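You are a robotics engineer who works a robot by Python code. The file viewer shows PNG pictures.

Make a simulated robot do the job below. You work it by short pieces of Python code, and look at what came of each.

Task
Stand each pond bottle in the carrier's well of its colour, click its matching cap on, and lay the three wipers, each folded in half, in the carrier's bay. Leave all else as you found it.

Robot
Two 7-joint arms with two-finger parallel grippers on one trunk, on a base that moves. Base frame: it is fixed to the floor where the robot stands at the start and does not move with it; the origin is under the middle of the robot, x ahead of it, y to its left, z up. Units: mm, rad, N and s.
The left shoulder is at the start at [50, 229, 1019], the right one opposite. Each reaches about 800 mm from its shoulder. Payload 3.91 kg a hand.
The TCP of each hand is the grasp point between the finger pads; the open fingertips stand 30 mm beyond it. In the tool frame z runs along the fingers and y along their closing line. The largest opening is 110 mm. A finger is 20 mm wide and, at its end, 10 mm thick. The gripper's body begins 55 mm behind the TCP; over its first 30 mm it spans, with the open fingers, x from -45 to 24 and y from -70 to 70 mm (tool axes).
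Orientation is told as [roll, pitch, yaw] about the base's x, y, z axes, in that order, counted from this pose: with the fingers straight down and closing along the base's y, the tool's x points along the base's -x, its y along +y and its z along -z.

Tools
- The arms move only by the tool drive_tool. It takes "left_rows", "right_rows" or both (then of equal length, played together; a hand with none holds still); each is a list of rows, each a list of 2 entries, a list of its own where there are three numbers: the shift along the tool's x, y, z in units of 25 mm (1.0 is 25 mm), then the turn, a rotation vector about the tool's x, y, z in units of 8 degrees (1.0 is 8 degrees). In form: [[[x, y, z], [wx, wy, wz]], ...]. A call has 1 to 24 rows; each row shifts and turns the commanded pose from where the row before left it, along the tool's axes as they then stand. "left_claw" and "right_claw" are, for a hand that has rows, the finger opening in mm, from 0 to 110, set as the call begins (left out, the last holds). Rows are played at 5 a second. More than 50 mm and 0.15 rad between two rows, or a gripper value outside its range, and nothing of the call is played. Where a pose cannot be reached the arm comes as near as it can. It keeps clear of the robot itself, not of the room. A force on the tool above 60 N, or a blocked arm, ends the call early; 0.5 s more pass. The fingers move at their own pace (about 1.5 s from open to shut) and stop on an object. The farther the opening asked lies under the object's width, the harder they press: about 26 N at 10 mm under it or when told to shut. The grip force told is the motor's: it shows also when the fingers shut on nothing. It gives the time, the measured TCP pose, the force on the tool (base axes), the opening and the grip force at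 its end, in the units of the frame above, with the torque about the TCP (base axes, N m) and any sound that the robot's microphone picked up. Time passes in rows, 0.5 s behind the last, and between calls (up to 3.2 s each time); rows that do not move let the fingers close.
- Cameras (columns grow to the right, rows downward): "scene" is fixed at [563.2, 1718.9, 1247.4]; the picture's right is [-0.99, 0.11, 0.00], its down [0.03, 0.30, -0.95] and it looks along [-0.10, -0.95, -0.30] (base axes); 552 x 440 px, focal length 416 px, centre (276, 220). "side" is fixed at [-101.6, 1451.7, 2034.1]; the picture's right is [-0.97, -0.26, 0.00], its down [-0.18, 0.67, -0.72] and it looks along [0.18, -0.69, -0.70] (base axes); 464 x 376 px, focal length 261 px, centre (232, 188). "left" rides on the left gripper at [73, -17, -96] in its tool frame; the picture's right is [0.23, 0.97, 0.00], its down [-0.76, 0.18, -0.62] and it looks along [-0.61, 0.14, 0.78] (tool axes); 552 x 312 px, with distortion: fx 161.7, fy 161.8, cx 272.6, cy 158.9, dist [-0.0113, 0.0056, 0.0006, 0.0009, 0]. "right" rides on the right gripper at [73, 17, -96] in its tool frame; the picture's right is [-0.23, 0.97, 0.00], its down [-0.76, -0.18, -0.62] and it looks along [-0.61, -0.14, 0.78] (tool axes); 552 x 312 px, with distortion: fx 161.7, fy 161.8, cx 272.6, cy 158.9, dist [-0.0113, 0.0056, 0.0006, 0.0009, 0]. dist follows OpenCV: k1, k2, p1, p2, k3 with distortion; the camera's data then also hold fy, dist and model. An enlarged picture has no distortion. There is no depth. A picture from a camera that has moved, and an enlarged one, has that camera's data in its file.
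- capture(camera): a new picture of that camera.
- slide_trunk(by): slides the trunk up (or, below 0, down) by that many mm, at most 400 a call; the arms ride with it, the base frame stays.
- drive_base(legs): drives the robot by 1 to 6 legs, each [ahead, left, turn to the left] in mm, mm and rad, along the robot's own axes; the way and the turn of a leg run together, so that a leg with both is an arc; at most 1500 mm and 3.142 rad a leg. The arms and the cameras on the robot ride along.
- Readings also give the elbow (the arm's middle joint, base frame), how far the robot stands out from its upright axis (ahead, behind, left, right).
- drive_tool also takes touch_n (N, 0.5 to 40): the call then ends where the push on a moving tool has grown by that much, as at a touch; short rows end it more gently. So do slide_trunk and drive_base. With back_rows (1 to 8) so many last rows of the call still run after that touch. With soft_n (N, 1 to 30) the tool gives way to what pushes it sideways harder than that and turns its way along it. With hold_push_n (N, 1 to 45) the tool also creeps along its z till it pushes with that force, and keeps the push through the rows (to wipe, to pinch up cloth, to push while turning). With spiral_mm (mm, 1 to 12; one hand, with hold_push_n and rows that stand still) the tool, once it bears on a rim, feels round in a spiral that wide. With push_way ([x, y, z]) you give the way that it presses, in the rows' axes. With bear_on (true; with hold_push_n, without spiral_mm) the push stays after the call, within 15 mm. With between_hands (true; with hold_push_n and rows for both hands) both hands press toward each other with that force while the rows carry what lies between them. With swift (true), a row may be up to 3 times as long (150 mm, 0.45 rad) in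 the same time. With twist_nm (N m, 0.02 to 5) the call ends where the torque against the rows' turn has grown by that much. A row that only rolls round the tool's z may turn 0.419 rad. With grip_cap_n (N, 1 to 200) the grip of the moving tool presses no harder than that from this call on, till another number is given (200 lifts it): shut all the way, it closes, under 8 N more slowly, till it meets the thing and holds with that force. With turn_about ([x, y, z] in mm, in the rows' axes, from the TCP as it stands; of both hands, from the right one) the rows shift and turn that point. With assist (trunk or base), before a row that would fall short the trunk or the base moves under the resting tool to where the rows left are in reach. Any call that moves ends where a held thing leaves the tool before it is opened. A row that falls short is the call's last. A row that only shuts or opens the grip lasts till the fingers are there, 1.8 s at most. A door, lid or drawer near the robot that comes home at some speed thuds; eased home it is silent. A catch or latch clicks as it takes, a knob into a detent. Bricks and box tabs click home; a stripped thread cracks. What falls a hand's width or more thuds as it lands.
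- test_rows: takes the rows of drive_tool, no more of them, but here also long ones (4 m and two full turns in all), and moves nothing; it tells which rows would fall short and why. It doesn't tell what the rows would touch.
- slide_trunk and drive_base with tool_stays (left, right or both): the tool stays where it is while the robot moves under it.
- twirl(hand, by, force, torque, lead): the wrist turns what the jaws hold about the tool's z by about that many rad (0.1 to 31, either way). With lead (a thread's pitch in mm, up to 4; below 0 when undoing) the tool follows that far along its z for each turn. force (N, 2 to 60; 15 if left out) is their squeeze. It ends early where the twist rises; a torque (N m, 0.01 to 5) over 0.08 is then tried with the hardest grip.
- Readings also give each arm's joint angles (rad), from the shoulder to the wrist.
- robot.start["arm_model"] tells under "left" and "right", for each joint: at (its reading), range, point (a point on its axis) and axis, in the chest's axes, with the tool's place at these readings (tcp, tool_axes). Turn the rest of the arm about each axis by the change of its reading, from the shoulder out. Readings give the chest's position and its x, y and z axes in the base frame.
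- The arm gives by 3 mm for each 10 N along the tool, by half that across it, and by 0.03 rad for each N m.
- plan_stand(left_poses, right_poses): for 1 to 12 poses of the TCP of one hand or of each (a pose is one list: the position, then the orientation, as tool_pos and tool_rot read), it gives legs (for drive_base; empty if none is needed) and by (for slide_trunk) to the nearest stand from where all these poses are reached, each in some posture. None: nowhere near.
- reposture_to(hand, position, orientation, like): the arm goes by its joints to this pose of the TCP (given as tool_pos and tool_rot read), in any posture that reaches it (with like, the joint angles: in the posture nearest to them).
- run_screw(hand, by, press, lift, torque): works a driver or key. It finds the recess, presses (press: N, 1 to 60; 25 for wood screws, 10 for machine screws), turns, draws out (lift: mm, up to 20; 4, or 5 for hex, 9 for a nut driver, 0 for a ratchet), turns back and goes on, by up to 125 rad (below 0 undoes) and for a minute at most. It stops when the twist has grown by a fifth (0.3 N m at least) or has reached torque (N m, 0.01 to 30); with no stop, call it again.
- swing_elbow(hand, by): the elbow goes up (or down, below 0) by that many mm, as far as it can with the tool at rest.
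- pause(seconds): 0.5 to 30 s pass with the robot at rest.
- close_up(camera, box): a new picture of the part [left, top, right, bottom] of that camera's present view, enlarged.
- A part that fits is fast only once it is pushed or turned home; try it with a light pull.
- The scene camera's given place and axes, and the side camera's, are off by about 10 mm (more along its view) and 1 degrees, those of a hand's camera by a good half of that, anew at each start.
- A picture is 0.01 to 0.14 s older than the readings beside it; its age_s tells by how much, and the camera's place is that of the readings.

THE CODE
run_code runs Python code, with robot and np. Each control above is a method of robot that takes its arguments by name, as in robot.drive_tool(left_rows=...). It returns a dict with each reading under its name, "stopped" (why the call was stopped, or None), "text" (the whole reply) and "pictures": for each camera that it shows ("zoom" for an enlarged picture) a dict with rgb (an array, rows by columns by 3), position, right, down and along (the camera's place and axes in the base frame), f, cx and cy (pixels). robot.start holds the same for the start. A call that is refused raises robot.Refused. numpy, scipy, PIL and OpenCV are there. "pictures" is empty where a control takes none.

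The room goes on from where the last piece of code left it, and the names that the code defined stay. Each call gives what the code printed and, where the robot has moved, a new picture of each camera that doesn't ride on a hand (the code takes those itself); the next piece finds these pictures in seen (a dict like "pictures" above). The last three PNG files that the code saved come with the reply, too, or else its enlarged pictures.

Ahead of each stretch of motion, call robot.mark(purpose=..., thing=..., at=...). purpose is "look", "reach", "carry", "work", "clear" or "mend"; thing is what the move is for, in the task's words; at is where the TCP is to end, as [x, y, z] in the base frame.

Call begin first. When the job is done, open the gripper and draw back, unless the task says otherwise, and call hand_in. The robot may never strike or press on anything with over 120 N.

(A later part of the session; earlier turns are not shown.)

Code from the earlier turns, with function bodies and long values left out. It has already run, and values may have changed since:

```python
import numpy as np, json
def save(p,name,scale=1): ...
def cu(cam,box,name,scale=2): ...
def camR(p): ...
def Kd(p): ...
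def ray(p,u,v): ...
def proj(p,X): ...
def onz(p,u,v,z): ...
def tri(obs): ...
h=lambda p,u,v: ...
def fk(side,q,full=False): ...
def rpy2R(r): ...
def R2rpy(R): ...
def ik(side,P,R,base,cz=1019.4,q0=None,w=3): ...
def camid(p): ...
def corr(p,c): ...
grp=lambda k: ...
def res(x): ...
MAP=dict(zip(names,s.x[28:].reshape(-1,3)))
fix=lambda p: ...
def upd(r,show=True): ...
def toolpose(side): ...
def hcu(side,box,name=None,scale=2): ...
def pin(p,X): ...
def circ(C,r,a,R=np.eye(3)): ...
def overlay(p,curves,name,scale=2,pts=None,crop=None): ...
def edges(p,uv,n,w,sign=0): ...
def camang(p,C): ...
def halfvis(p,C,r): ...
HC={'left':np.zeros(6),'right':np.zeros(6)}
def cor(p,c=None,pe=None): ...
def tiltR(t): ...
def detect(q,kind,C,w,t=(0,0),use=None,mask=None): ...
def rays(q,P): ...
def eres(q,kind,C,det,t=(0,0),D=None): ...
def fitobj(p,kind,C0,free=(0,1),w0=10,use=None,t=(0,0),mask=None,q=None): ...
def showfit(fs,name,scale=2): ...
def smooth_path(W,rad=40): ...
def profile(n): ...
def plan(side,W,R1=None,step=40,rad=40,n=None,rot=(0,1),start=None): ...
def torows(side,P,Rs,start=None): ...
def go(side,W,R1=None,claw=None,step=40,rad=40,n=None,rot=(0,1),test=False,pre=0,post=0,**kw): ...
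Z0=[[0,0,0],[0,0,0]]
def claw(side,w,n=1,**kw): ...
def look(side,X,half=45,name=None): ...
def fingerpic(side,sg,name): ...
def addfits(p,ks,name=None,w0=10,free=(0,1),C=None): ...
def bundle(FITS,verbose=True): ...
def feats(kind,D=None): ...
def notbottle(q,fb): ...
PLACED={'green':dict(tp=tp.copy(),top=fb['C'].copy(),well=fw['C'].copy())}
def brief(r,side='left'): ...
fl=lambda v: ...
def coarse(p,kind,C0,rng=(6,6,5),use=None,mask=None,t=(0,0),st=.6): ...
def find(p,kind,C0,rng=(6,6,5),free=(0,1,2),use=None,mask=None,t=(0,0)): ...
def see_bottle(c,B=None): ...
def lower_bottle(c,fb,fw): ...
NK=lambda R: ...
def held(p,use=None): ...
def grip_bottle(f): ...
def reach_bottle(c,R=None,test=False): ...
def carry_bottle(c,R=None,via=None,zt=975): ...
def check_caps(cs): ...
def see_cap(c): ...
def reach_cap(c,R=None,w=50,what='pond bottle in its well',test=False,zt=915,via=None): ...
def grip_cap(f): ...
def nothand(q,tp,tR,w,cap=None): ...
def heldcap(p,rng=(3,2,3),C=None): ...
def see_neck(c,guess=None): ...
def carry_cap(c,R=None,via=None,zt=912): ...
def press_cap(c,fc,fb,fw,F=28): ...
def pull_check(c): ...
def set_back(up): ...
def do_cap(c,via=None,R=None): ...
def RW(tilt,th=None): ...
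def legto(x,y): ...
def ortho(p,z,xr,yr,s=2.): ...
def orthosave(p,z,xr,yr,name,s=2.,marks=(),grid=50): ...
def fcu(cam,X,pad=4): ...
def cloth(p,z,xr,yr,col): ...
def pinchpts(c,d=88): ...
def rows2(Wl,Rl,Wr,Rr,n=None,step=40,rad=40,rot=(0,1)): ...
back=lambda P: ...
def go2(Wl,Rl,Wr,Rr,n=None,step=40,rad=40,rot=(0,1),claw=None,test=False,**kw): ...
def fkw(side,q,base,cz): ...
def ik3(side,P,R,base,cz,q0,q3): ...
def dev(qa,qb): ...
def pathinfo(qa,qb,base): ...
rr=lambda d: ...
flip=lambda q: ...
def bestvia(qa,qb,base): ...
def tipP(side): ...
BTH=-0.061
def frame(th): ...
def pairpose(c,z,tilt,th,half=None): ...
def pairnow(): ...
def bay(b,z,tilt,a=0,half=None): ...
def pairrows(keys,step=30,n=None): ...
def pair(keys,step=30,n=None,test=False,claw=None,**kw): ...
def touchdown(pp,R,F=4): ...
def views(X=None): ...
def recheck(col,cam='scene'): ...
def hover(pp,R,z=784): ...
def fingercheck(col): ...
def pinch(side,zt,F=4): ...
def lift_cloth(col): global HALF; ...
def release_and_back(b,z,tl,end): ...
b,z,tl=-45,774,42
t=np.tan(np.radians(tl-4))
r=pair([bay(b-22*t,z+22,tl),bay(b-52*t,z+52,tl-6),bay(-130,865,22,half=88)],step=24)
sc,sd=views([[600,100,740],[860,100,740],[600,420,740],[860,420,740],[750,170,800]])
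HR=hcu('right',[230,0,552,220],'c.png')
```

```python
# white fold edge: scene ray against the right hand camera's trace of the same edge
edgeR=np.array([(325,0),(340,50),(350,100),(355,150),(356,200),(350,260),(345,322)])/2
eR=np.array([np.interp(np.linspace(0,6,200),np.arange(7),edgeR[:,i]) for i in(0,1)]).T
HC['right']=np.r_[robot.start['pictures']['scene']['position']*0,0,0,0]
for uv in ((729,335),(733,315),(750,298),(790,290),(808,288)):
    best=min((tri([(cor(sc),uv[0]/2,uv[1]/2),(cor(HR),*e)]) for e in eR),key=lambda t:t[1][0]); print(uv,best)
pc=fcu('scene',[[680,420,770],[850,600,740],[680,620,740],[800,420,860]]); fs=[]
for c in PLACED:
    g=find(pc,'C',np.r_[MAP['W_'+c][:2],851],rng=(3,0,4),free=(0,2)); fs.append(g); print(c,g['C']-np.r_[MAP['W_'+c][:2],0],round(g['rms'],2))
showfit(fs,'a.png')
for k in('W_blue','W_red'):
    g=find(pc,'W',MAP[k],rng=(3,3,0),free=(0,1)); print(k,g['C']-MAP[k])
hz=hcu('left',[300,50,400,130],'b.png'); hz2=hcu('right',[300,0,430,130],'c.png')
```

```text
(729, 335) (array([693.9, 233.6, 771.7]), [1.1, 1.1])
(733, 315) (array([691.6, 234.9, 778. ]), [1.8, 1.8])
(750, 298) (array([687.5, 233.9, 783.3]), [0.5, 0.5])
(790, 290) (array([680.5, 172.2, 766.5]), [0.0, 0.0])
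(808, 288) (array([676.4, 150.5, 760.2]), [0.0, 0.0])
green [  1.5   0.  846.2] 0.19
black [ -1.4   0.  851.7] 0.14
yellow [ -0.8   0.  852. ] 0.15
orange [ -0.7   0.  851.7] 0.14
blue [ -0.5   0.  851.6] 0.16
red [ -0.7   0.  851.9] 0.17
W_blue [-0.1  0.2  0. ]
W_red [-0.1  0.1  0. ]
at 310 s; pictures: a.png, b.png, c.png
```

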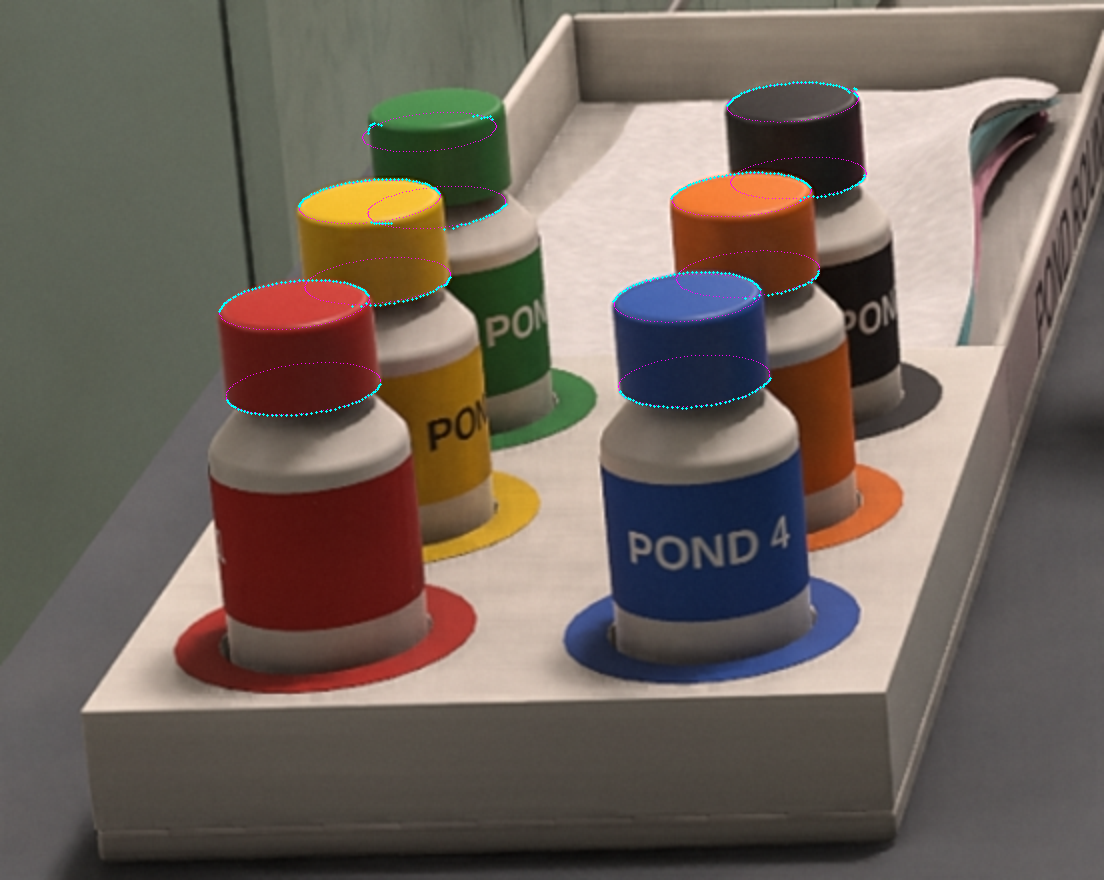

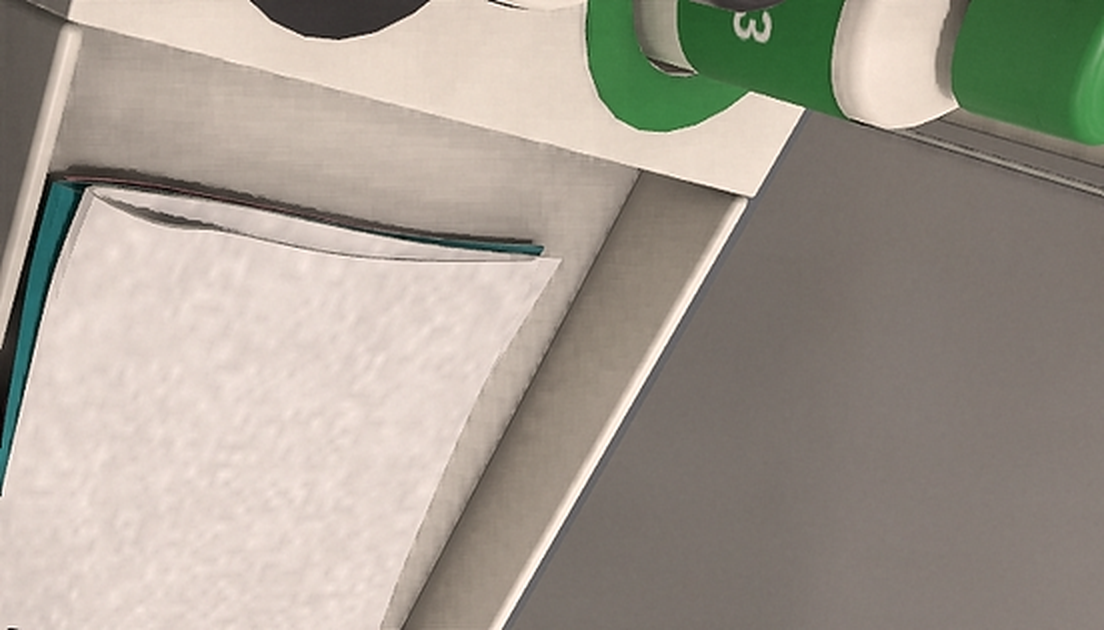

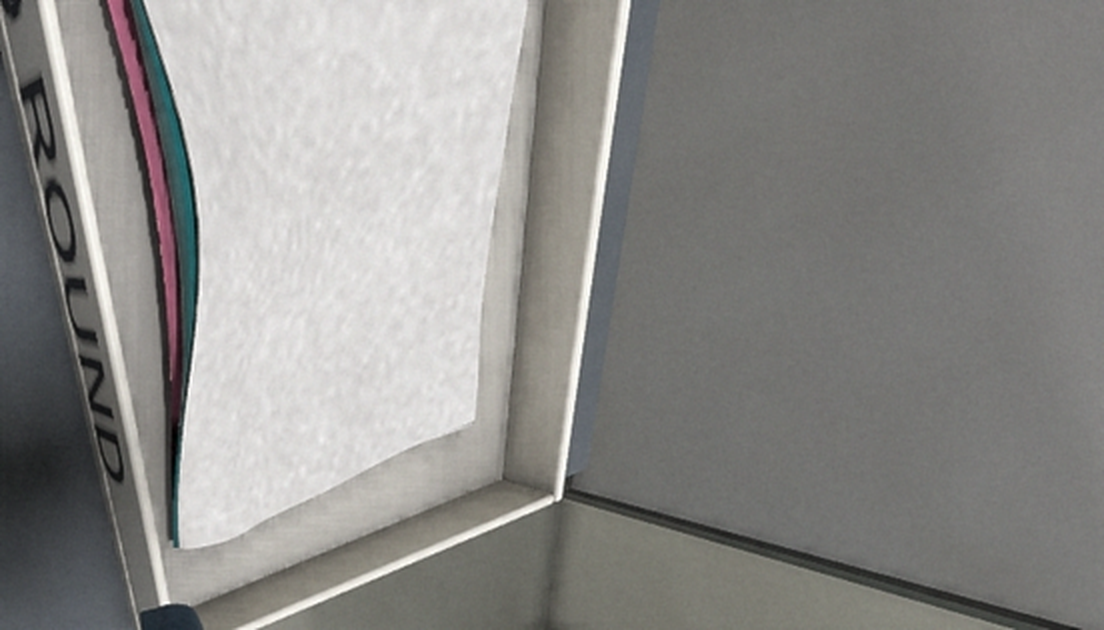

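```python
sd=fcu('side',[[660,100,740],[830,100,780],[680,410,740],[840,400,780]]); save(sd,'a.png',2)
sc2=fcu('scene',[[665,110,775],[760,110,775],[680,400,750],[760,400,760]]); save(sc2,'b.png',2)
hz=hcu('left',[265,60,385,200],'c.png')
```

```text
at 310 s; pictures: a.png, b.png, c.png
```

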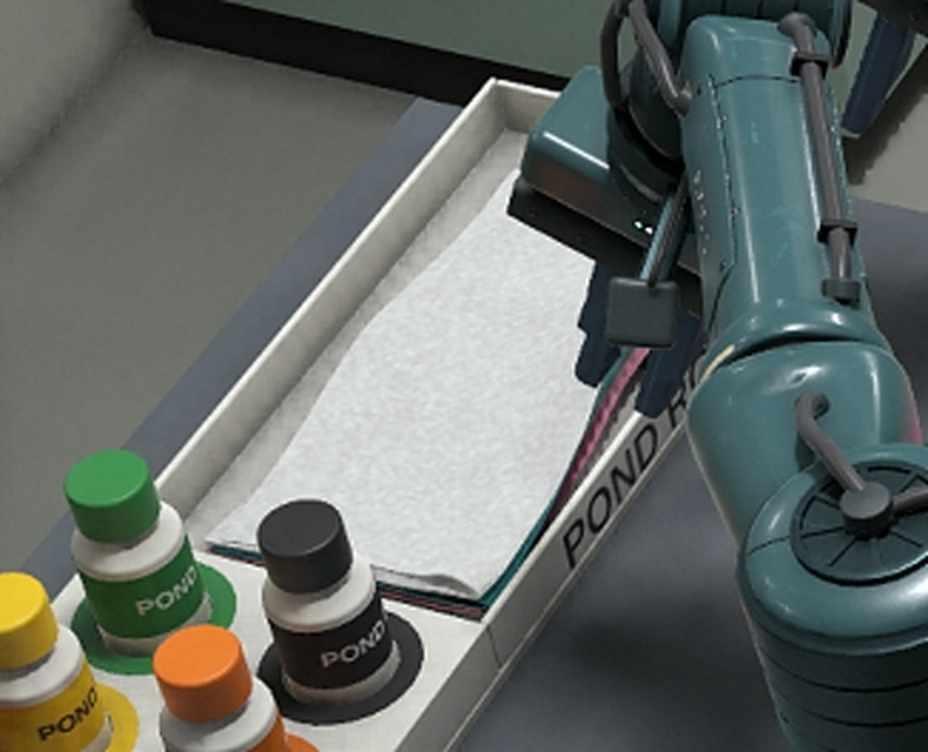

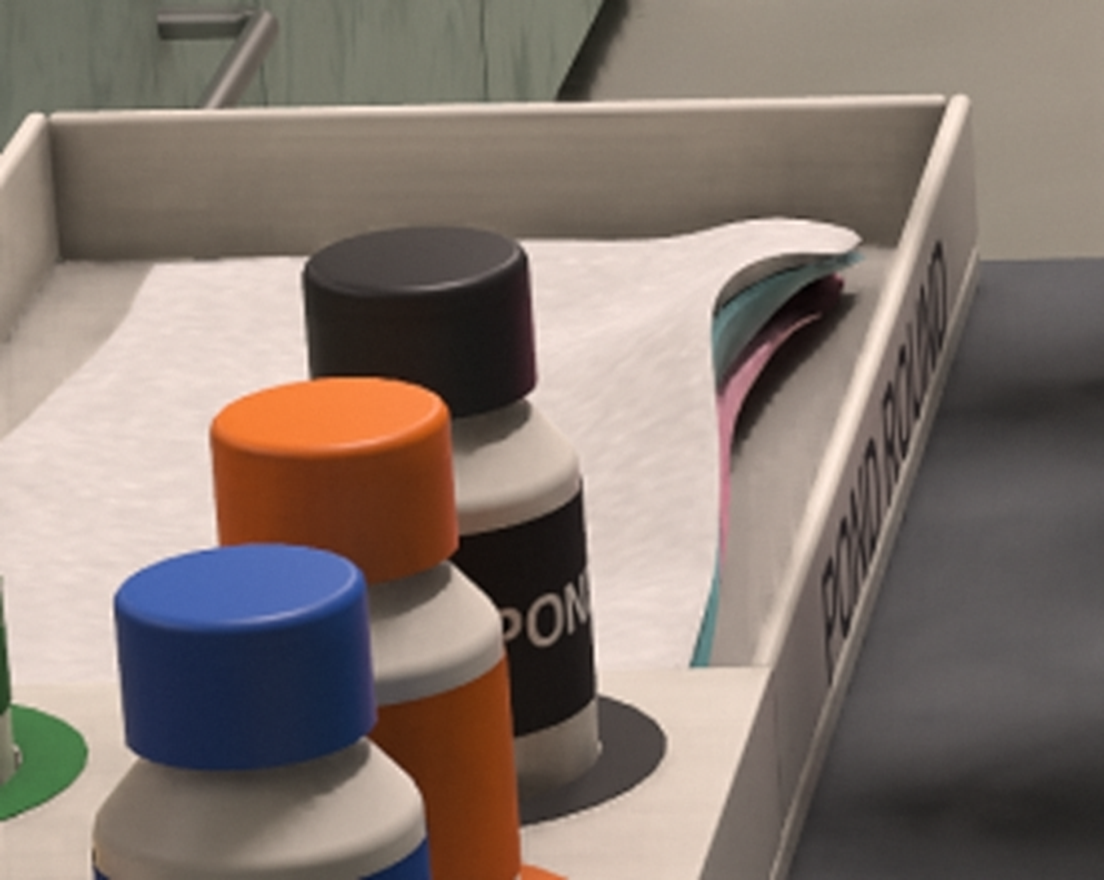

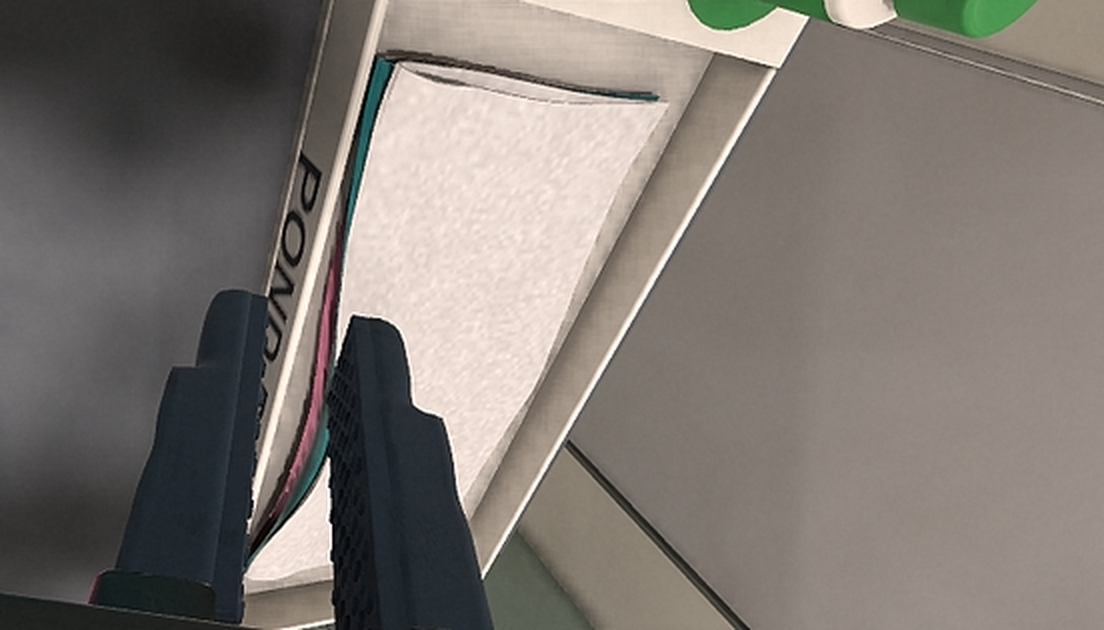

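```python
robot.mark(purpose='clear',thing='carrier',at=[455,365,960])
r=pair([[450,262,930,0,-.05,105]],step=32,claw=110)
sc=fcu('scene',[[660,100,740],[860,100,780],[680,630,740],[860,630,740],[750,440,870]]); save(sc,'a.png',2)
sd=fcu('side',[[650,90,740],[830,90,780],[680,630,740],[860,620,850]]); save(sd,'b.png',2)
orthosave(sd,760,(640,860),(80,420),'c.png',s=3)
```

```text
L t 312.4 pos [452.7, 367.2, 960.2] rot [0.004, 0.005, -1.621] F [-0.1, 0.0, -0.2] T [0.0, -0.02, -0.01] open 109.8 grip 0.0 q [1.58, 0.66, -1.36, 1.93, 1.66, -1.78, -0.3]
R t 312.4 pos [443.1, 156.7, 959.4] rot [0.005, 0.0, -1.623] F [-0.1, -0.1, -0.3] T [0.02, -0.01, 0.0] open 109.8 grip 0.1 q [1.92, 0.52, -1.76, 1.87, -1.29, 1.47, -0.25]
at 312 s; pictures: scene, side, a.png, b.png, c.png
```

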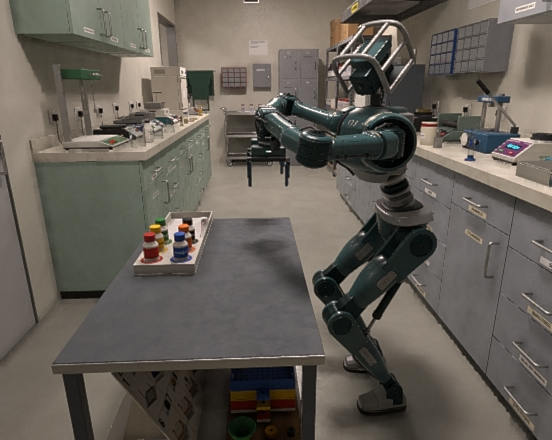

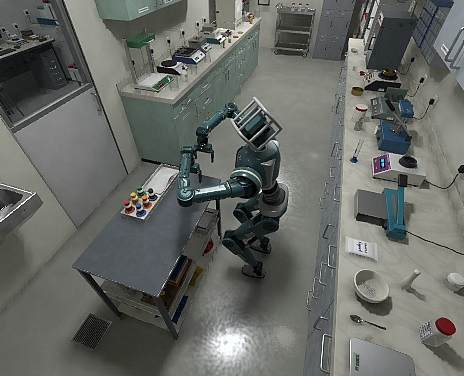

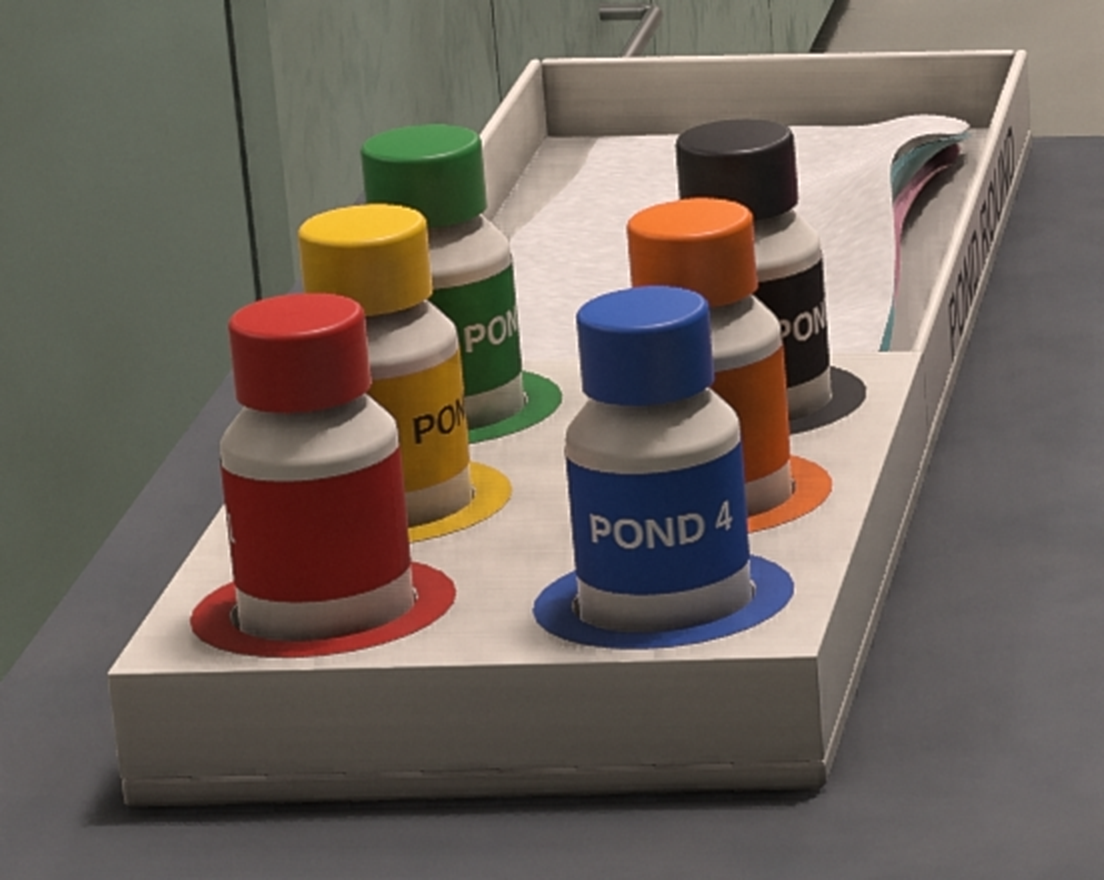

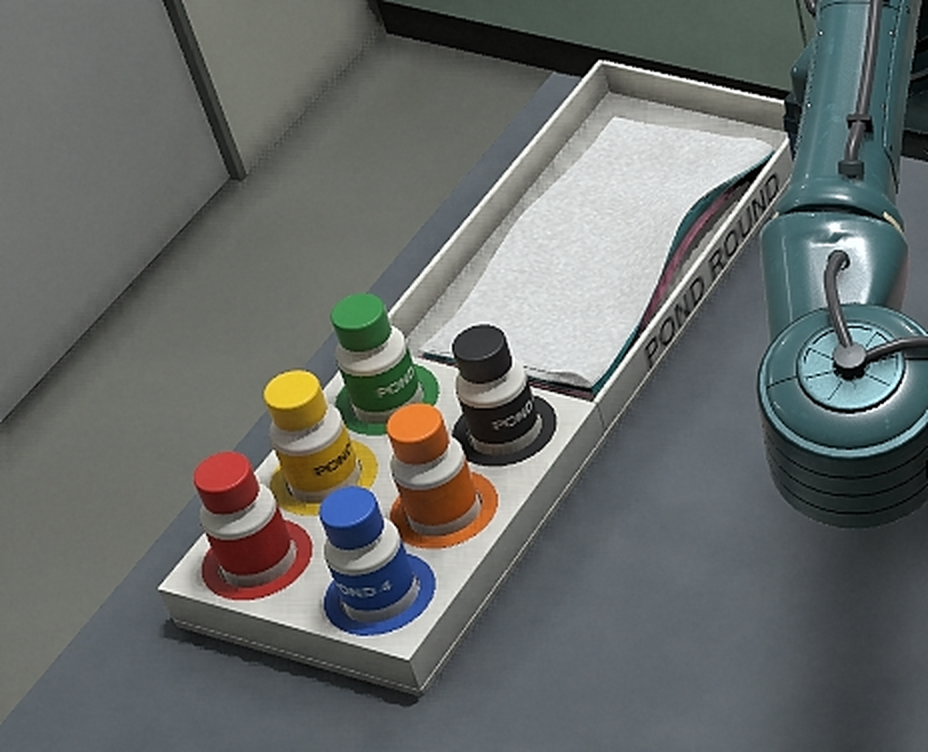

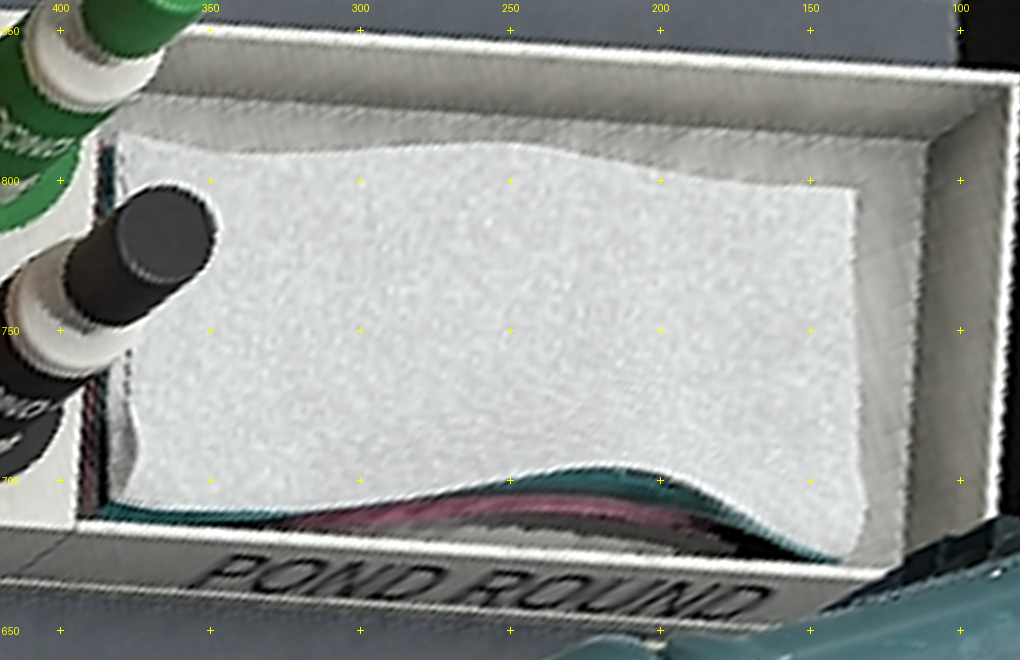

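```python
tr=np.array([(692,665),(705,610),(718,560),(719,470),(717,400),(711,340),(714,300),(730,272),(765,257),(810,252),(850,250)])/2
e2=np.array([np.interp(np.linspace(0,10,300),np.arange(11),tr[:,i]) for i in(0,1)]).T
for uv in ((625,343),(650,295),(665,260),(678,228),(695,203),(720,183),(750,166)):
    best=min((tri([(cor(sd),uv[0]/2,uv[1]/2),(cor(sc2),*e)]) for e in e2),key=lambda t:t[1][0]); print(uv,best)
```

```text
(625, 343) (array([690. , 340.9, 760.2]), [0.0, 0.0])
(650, 295) (array([689.9, 301.1, 766.3]), [0.0, 0.0])
(665, 260) (array([668.6, 306.8, 808.1]), [0.0, 0.0])
(678, 228) (array([694. , 245.5, 775.7]), [0.0, 0.0])
(695, 203) (array([695.5, 216.5, 772.5]), [0.0, 0.0])
(720, 183) (array([700. , 173.7, 752.8]), [0.0, 0.0])
(750, 166) (array([680.7, 162.7, 763.5]), [0.0, 0.0])
at 312 s; pictures: none, as the robot has not moved
```

Request:
hand_in()

```text
Handed in.
```

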